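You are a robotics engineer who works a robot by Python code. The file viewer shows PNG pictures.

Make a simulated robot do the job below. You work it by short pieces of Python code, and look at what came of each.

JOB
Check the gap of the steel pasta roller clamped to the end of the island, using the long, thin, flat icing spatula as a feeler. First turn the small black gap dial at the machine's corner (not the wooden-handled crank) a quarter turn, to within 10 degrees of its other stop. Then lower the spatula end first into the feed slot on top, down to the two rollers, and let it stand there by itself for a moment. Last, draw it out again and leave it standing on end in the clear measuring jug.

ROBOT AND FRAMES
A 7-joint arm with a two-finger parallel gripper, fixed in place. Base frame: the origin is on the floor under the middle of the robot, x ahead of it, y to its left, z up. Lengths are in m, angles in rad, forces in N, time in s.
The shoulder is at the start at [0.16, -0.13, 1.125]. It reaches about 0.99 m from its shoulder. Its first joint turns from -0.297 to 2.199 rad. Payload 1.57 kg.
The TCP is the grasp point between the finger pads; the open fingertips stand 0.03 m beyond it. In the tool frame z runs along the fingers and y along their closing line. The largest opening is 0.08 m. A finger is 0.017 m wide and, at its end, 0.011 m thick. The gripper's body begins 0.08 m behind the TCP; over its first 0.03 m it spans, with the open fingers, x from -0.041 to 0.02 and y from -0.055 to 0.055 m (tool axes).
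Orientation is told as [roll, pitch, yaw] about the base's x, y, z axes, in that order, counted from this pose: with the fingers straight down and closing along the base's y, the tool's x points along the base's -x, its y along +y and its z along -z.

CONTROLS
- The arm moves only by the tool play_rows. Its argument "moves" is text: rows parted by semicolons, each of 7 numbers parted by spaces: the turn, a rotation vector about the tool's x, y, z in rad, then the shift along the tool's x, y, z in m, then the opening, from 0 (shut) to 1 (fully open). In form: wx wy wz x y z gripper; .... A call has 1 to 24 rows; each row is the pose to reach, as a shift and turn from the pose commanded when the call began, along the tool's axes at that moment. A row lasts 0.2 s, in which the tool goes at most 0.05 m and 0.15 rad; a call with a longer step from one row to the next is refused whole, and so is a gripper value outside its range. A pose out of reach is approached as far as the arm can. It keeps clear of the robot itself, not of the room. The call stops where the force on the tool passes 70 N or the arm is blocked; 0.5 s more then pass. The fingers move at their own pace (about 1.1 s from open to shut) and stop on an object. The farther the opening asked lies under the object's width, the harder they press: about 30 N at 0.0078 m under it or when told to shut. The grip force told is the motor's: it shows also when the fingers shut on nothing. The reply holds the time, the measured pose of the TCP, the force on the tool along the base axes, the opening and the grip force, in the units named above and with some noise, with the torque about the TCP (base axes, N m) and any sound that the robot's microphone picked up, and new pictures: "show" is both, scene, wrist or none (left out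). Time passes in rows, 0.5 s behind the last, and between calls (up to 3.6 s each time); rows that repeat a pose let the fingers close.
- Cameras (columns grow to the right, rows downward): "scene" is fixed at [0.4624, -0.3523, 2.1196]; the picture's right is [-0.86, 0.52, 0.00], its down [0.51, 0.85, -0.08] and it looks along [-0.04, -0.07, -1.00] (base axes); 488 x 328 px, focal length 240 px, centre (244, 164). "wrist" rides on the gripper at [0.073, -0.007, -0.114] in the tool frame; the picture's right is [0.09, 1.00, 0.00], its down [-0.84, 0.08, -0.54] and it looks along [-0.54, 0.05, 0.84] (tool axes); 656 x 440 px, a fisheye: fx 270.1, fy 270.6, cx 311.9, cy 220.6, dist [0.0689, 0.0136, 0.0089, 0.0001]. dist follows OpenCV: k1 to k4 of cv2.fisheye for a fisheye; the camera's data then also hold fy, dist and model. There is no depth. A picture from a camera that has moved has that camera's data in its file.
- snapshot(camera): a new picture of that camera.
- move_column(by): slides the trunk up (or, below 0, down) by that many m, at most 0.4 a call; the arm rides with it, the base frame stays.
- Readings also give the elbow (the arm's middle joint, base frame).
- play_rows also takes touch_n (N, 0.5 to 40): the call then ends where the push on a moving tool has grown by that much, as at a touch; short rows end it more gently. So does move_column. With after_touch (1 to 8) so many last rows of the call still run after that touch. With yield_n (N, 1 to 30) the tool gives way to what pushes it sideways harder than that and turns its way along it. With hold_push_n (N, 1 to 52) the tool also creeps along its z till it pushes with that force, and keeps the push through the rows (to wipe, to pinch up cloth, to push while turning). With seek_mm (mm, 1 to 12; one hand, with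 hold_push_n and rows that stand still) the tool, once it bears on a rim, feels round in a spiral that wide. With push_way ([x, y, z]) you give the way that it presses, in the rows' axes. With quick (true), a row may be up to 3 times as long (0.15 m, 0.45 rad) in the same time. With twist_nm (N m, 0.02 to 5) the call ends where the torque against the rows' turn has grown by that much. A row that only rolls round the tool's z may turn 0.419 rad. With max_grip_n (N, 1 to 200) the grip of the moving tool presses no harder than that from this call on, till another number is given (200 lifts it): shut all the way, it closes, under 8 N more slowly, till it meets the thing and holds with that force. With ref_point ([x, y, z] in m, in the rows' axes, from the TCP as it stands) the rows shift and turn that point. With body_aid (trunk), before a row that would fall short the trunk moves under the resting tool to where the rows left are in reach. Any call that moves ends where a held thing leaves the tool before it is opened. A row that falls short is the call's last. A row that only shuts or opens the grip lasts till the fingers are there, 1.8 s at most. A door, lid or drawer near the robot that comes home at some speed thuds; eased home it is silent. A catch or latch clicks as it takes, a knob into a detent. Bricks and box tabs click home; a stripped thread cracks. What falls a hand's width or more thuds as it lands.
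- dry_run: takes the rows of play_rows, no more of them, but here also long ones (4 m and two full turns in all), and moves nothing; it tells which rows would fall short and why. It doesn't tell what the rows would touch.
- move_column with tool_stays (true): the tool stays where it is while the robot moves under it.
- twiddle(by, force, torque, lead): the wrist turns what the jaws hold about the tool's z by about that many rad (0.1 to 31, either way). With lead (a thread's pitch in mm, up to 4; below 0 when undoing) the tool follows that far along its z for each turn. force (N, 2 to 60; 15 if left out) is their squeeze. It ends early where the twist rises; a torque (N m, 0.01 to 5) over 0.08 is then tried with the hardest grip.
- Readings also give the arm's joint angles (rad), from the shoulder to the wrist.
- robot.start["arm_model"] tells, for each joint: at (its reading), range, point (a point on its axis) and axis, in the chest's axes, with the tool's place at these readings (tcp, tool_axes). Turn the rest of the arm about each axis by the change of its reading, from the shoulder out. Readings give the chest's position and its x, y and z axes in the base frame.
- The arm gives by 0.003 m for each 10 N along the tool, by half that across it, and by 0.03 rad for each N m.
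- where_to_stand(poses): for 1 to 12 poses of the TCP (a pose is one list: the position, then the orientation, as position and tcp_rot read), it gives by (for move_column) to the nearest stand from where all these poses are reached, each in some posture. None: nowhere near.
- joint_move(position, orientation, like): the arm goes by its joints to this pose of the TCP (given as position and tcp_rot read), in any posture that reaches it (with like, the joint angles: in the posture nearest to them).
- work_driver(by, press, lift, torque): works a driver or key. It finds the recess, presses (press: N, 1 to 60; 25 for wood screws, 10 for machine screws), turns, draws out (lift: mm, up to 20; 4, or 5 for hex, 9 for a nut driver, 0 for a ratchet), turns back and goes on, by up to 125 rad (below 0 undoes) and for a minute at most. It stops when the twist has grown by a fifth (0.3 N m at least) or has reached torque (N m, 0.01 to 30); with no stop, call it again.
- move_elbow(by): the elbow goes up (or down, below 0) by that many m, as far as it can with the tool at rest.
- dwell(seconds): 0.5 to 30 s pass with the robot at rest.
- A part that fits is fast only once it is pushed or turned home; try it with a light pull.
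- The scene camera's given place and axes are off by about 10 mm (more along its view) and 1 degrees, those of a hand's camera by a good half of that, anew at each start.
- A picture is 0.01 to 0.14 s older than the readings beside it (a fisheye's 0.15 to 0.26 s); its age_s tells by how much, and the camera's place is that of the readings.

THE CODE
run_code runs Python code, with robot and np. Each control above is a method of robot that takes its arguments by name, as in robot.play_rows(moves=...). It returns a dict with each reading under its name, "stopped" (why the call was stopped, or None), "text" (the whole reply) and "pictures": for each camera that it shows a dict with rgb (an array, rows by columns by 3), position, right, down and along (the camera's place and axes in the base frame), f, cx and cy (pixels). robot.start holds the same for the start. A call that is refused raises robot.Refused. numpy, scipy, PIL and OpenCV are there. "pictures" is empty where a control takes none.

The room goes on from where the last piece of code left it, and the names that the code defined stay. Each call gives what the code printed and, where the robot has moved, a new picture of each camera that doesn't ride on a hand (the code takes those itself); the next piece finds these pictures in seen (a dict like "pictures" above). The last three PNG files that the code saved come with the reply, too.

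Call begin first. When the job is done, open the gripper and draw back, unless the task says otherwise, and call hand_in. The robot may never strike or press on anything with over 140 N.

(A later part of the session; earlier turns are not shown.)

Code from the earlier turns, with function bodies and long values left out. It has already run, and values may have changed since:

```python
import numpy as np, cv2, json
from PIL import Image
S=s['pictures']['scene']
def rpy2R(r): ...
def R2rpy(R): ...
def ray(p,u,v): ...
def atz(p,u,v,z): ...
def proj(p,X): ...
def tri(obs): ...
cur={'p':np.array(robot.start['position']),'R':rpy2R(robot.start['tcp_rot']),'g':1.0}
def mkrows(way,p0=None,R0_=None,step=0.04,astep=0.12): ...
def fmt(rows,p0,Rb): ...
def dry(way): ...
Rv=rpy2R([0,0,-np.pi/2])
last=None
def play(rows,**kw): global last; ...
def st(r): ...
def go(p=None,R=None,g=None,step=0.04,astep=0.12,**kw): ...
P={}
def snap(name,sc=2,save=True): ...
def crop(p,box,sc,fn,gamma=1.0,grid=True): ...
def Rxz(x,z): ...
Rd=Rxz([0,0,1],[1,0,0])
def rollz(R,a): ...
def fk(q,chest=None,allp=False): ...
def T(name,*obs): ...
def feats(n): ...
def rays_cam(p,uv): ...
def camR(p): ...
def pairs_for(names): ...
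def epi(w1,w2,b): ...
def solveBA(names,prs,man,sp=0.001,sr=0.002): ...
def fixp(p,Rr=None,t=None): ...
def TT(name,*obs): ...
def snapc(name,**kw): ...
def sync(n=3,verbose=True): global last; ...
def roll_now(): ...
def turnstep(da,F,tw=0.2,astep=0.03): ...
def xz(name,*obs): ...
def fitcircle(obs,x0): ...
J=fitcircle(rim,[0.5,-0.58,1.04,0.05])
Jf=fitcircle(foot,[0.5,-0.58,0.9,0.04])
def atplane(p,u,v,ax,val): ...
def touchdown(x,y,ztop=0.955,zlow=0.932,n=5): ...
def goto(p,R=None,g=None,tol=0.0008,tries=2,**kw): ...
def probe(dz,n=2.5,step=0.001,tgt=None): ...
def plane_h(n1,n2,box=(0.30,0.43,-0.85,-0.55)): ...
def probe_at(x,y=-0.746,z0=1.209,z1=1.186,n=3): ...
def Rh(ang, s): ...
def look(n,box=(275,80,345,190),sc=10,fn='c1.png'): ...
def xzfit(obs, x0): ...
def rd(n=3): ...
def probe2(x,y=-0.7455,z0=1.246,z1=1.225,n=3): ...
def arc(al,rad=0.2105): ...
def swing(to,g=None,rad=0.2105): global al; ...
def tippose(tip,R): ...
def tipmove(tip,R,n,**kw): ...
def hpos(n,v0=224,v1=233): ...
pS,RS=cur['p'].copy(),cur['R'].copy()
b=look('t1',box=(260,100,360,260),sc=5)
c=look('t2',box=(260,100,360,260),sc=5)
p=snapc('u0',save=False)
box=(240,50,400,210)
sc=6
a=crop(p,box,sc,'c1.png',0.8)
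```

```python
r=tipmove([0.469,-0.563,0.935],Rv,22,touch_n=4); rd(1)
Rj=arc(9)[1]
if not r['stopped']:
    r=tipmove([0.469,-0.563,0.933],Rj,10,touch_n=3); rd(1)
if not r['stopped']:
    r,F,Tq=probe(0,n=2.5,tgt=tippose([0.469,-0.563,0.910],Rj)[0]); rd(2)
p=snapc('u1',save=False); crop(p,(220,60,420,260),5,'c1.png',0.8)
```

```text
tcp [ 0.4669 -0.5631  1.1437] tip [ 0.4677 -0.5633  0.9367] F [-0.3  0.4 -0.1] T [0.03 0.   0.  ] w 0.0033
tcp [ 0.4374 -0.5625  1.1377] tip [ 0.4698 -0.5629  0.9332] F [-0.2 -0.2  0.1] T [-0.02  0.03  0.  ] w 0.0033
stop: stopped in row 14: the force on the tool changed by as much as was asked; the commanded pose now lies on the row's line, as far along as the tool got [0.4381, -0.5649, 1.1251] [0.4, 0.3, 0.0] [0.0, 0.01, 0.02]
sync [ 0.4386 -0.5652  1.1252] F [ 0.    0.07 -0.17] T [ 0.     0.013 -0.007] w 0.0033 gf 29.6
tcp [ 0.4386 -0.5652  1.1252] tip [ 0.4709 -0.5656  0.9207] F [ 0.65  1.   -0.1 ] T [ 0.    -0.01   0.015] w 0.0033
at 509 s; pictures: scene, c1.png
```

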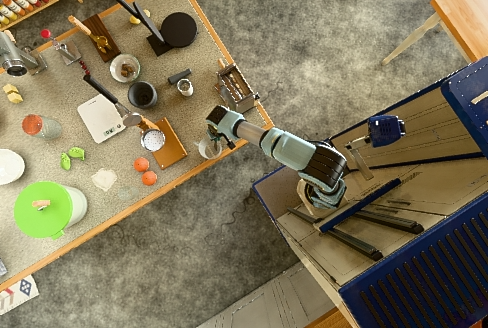

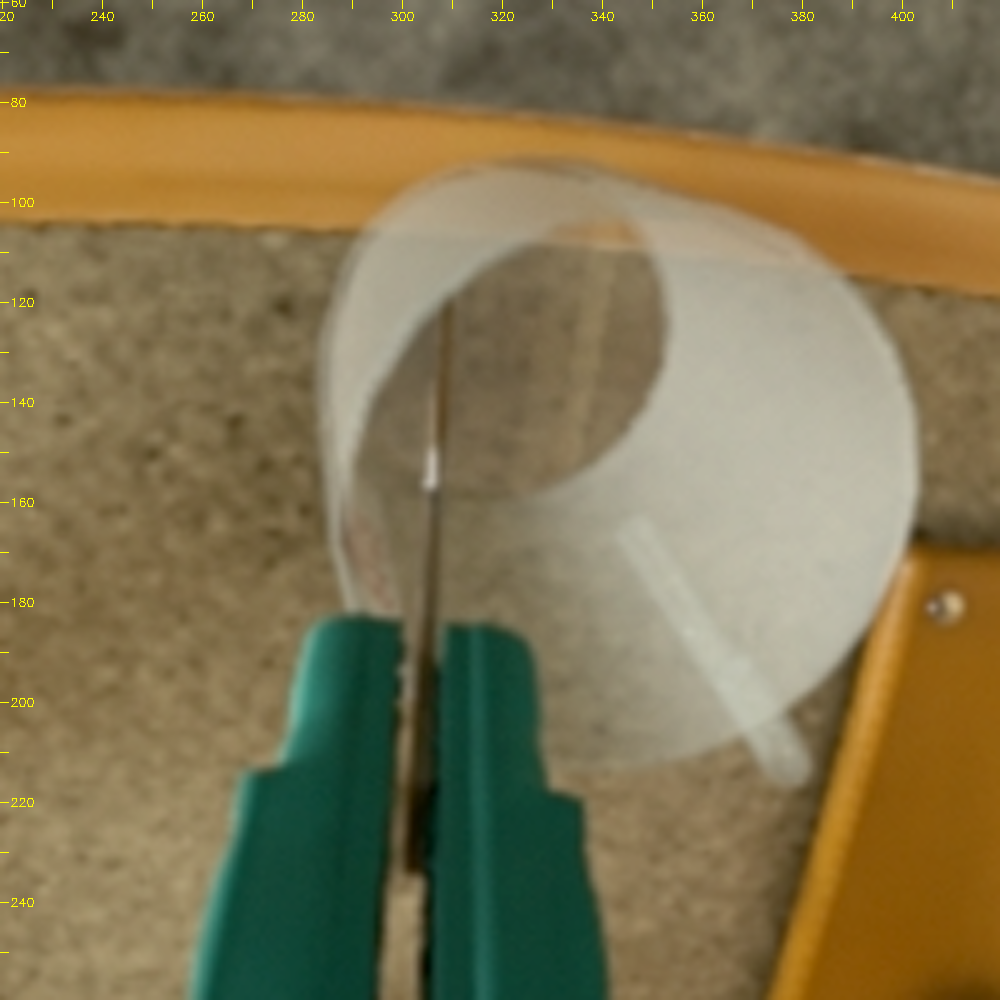

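```python
r=play([(cur['p'],cur['R'],g) for g in np.linspace(0.1,0.7,13)]); rd(1)
p=snapc('u2',save=False); a=crop(p,(210,70,420,270),4,'c1.png',0.8)
r=play([(cur['p'],cur['R'],g) for g in np.linspace(0.75,1.0,5)]); rd(4)
p=snapc('u3',save=False); b=crop(p,(210,70,420,270),4,'c1.png',0.8)
Image.fromarray(np.hstack([a,b])).save('c1.png')
```

```text
tcp [ 0.4385 -0.5651  1.1253] tip [ 0.4723 -0.5664  0.9211] F [-0.3  0.1  0.2] T [ 0.   -0.01  0.02] w 0.0559
tcp [ 0.4378 -0.5637  1.1271] tip [ 0.4712 -0.5644  0.9228] F [0.   0.38 0.35] T [0.022 0.018 0.02 ] w 0.0797
at 516 s; pictures: scene, c1.png
```

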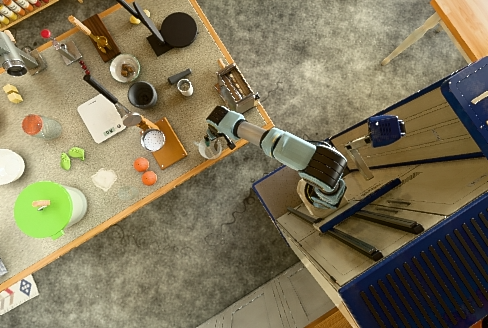

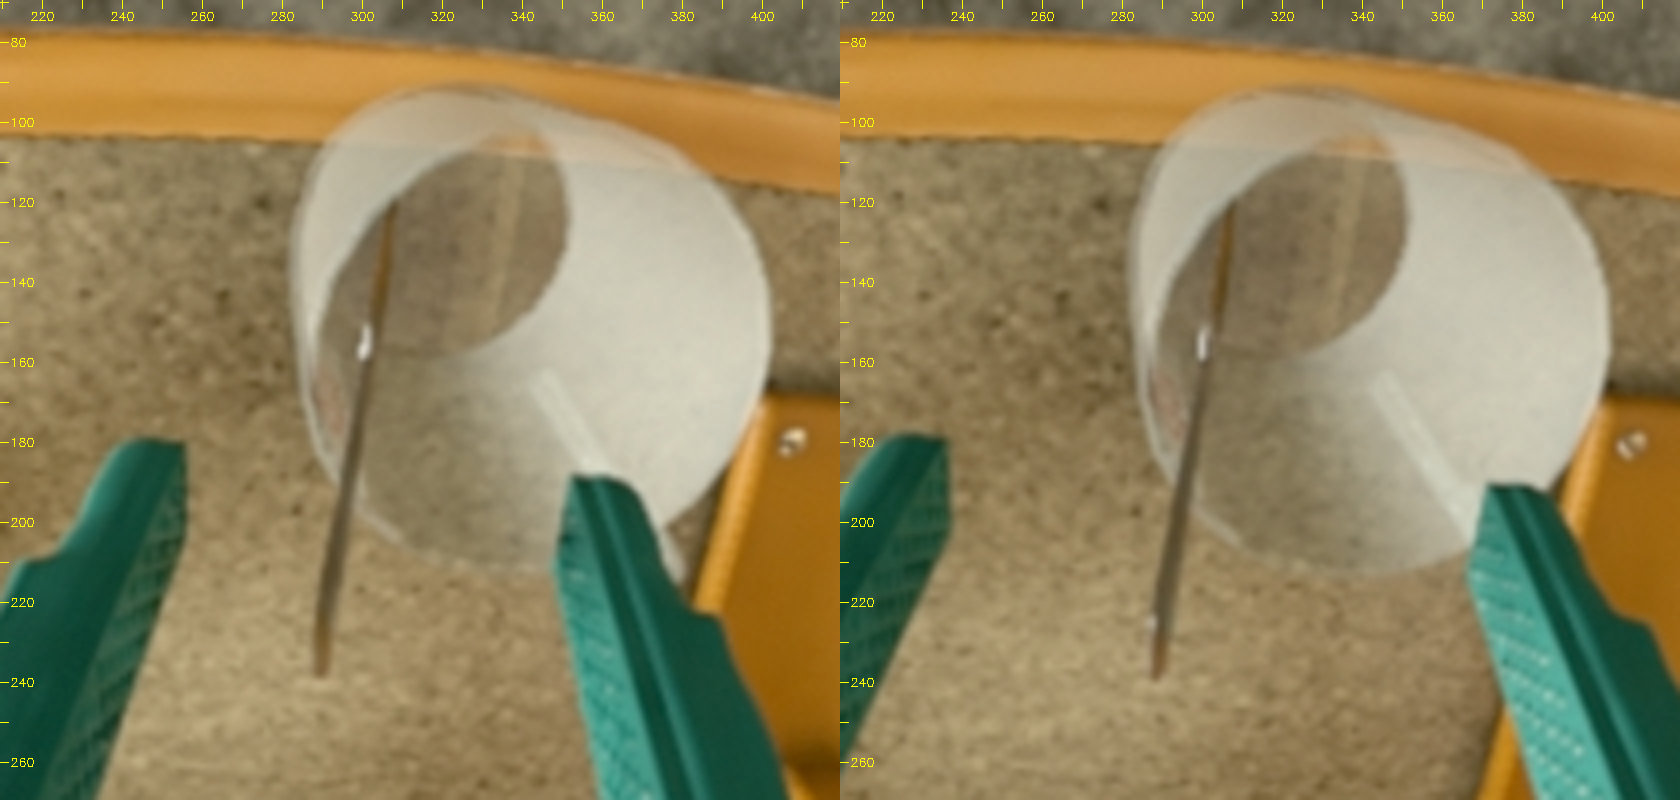

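```python
goto(cur['p']-0.12*cur['R'][:,2],g=1.0,step=0.012)
goto([0.30,-0.58,1.27],Rv,1.0)
goto([0.04,-0.67,1.22],Rv,1.0)
goto([0.04,-0.67,1.12],Rd,1.0)
goto([0.06,-0.666,1.0],Rd,1.0); sync(2)
p=snapc('v0')
Image.fromarray(np.hstack([crop(P['b1'],(220,40,370,190),5,'c1.png'),crop(p,(220,40,370,190),5,'c1.png')])).save('c1.png')
```

```text
at [ 0.4165 -0.5641  1.2438] F [-0.6, 0.4, -0.2] T [-0.01, -0.04, 0.0] w 0.0797 gf 0.1 rpy [0.16, -0.002, -1.571] None
at [ 0.3055 -0.5801  1.271 ] F [-1.0, 0.7, 0.1] T [0.01, -0.02, 0.0] w 0.0797 gf 0.1 rpy [0.0, 0.006, -1.571] None
at [ 0.034  -0.6687  1.2189] F [-0.6, 0.0, 0.0] T [-0.02, -0.02, 0.02] w 0.0797 gf 0.0 rpy [-0.001, 0.001, -1.569] None
at [ 0.0407 -0.6696  1.1205] F [0.6, 0.4, 0.1] T [0.03, 0.05, 0.0] w 0.0797 gf 0.1 rpy [2.118, 1.566, -1.023] None
at [ 0.0612 -0.6674  1.0025] F [0.0, -0.2, -0.4] T [-0.01, 0.0, -0.03] w 0.0797 gf 0.0 rpy [-0.458, 1.569, 2.684] None
sync [ 0.0612 -0.6675  1.0026] F [-0.3  0.2 -0.4] T [-0.025 -0.005 -0.01 ] w 0.0797 gf 0.1
at 531 s; pictures: scene, v0.png, c1.png
```

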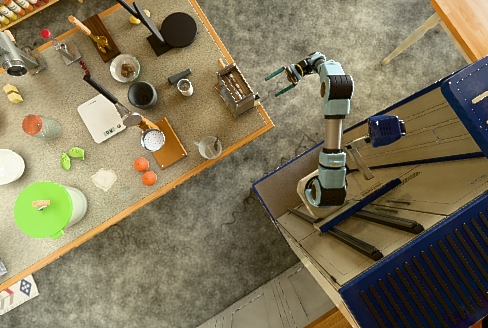

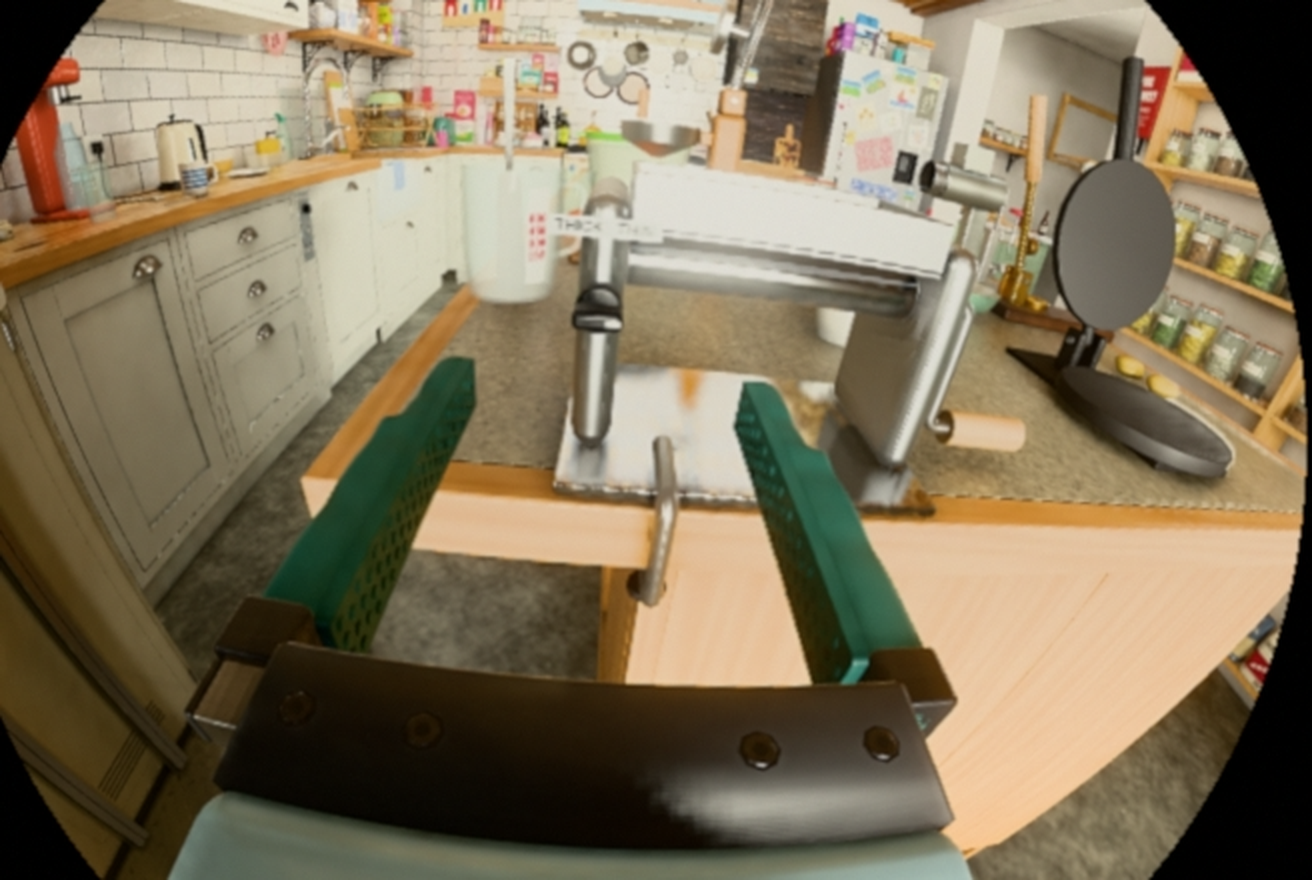

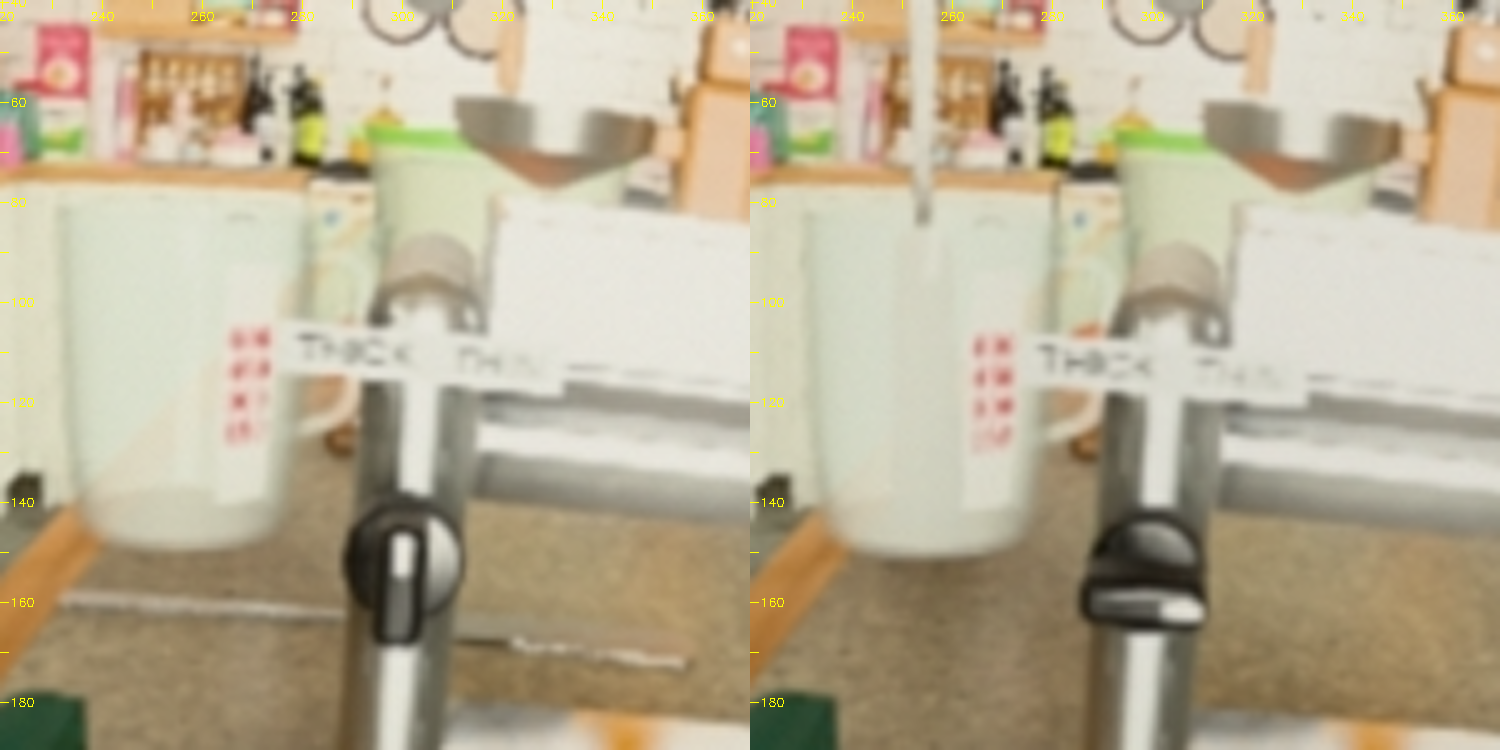

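```python
goto([0.04,-0.67,1.12],Rd,1.0)
goto([0.04,-0.65,1.24],Rv,1.0)
goto([0.20,-0.50,1.30],Rv,1.0)
robot.dwell(seconds=2)
p=snapc('w0')
s=robot.snapshot(camera='scene')['pictures']['scene']
Image.fromarray(np.hstack([crop(S,(60,0,290,200),4,'c1.png',grid=False),crop(s,(60,0,290,200),4,'c1.png',grid=False)])).save('c1.png')
```

```text
at [ 0.0382 -0.6694  1.1216] F [-0.4, 0.3, -0.8] T [0.0, 0.01, -0.03] w 0.0797 gf 0.0 rpy [-0.387, 1.568, 2.757] None
at [ 0.0414 -0.6494  1.2366] F [0.2, 0.5, -0.3] T [0.04, 0.02, 0.01] w 0.0797 gf 0.1 rpy [0.001, -0.002, -1.576] None
at [ 0.2015 -0.5022  1.2993] F [0.0, 0.2, 0.3] T [0.0, -0.02, 0.04] w 0.0797 gf 0.0 rpy [0.002, 0.0, -1.567] None
at 541 s; pictures: scene, w0.png, c1.png
```

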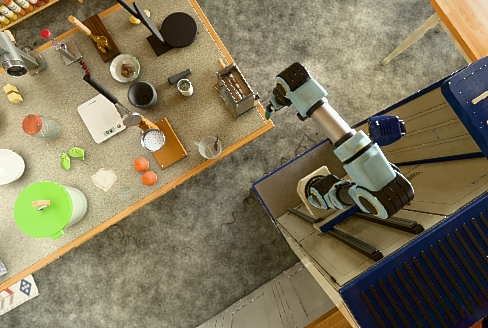

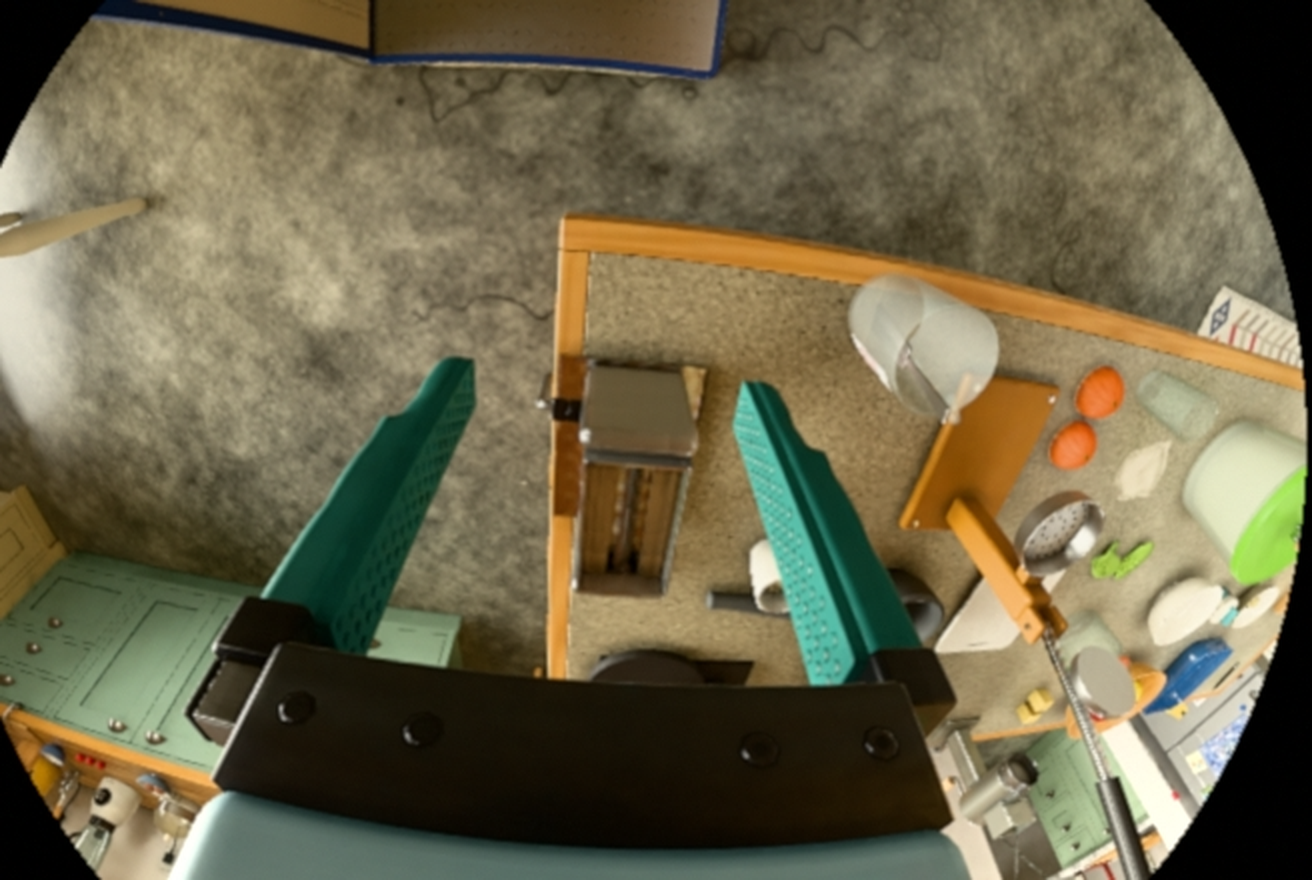

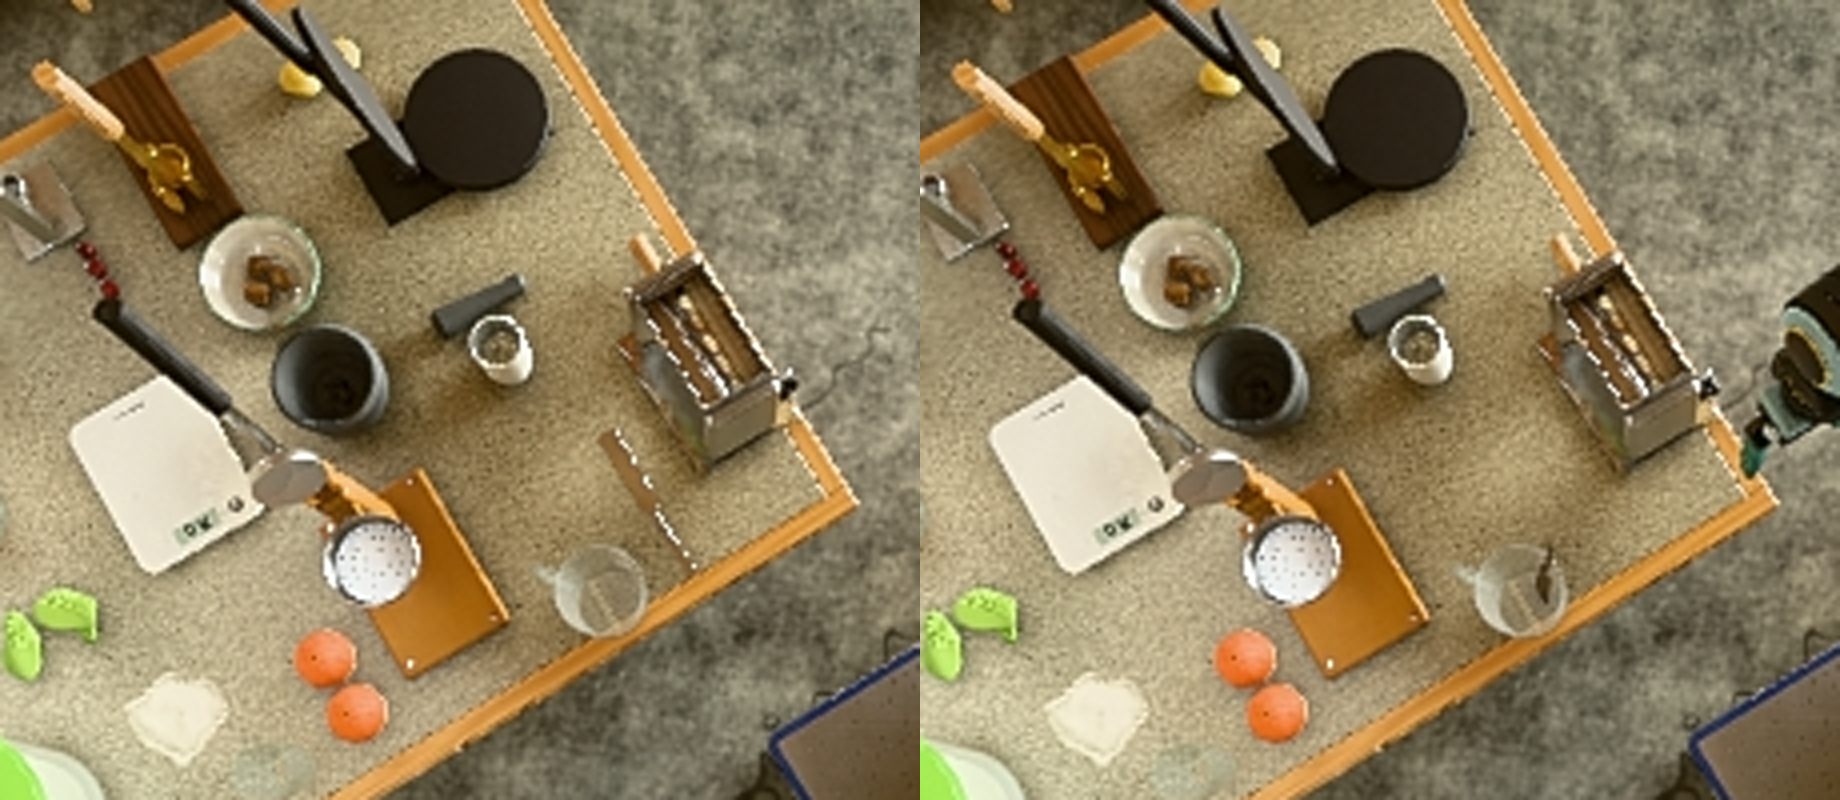

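Request:
hand_in()

```text
Handed in.
```

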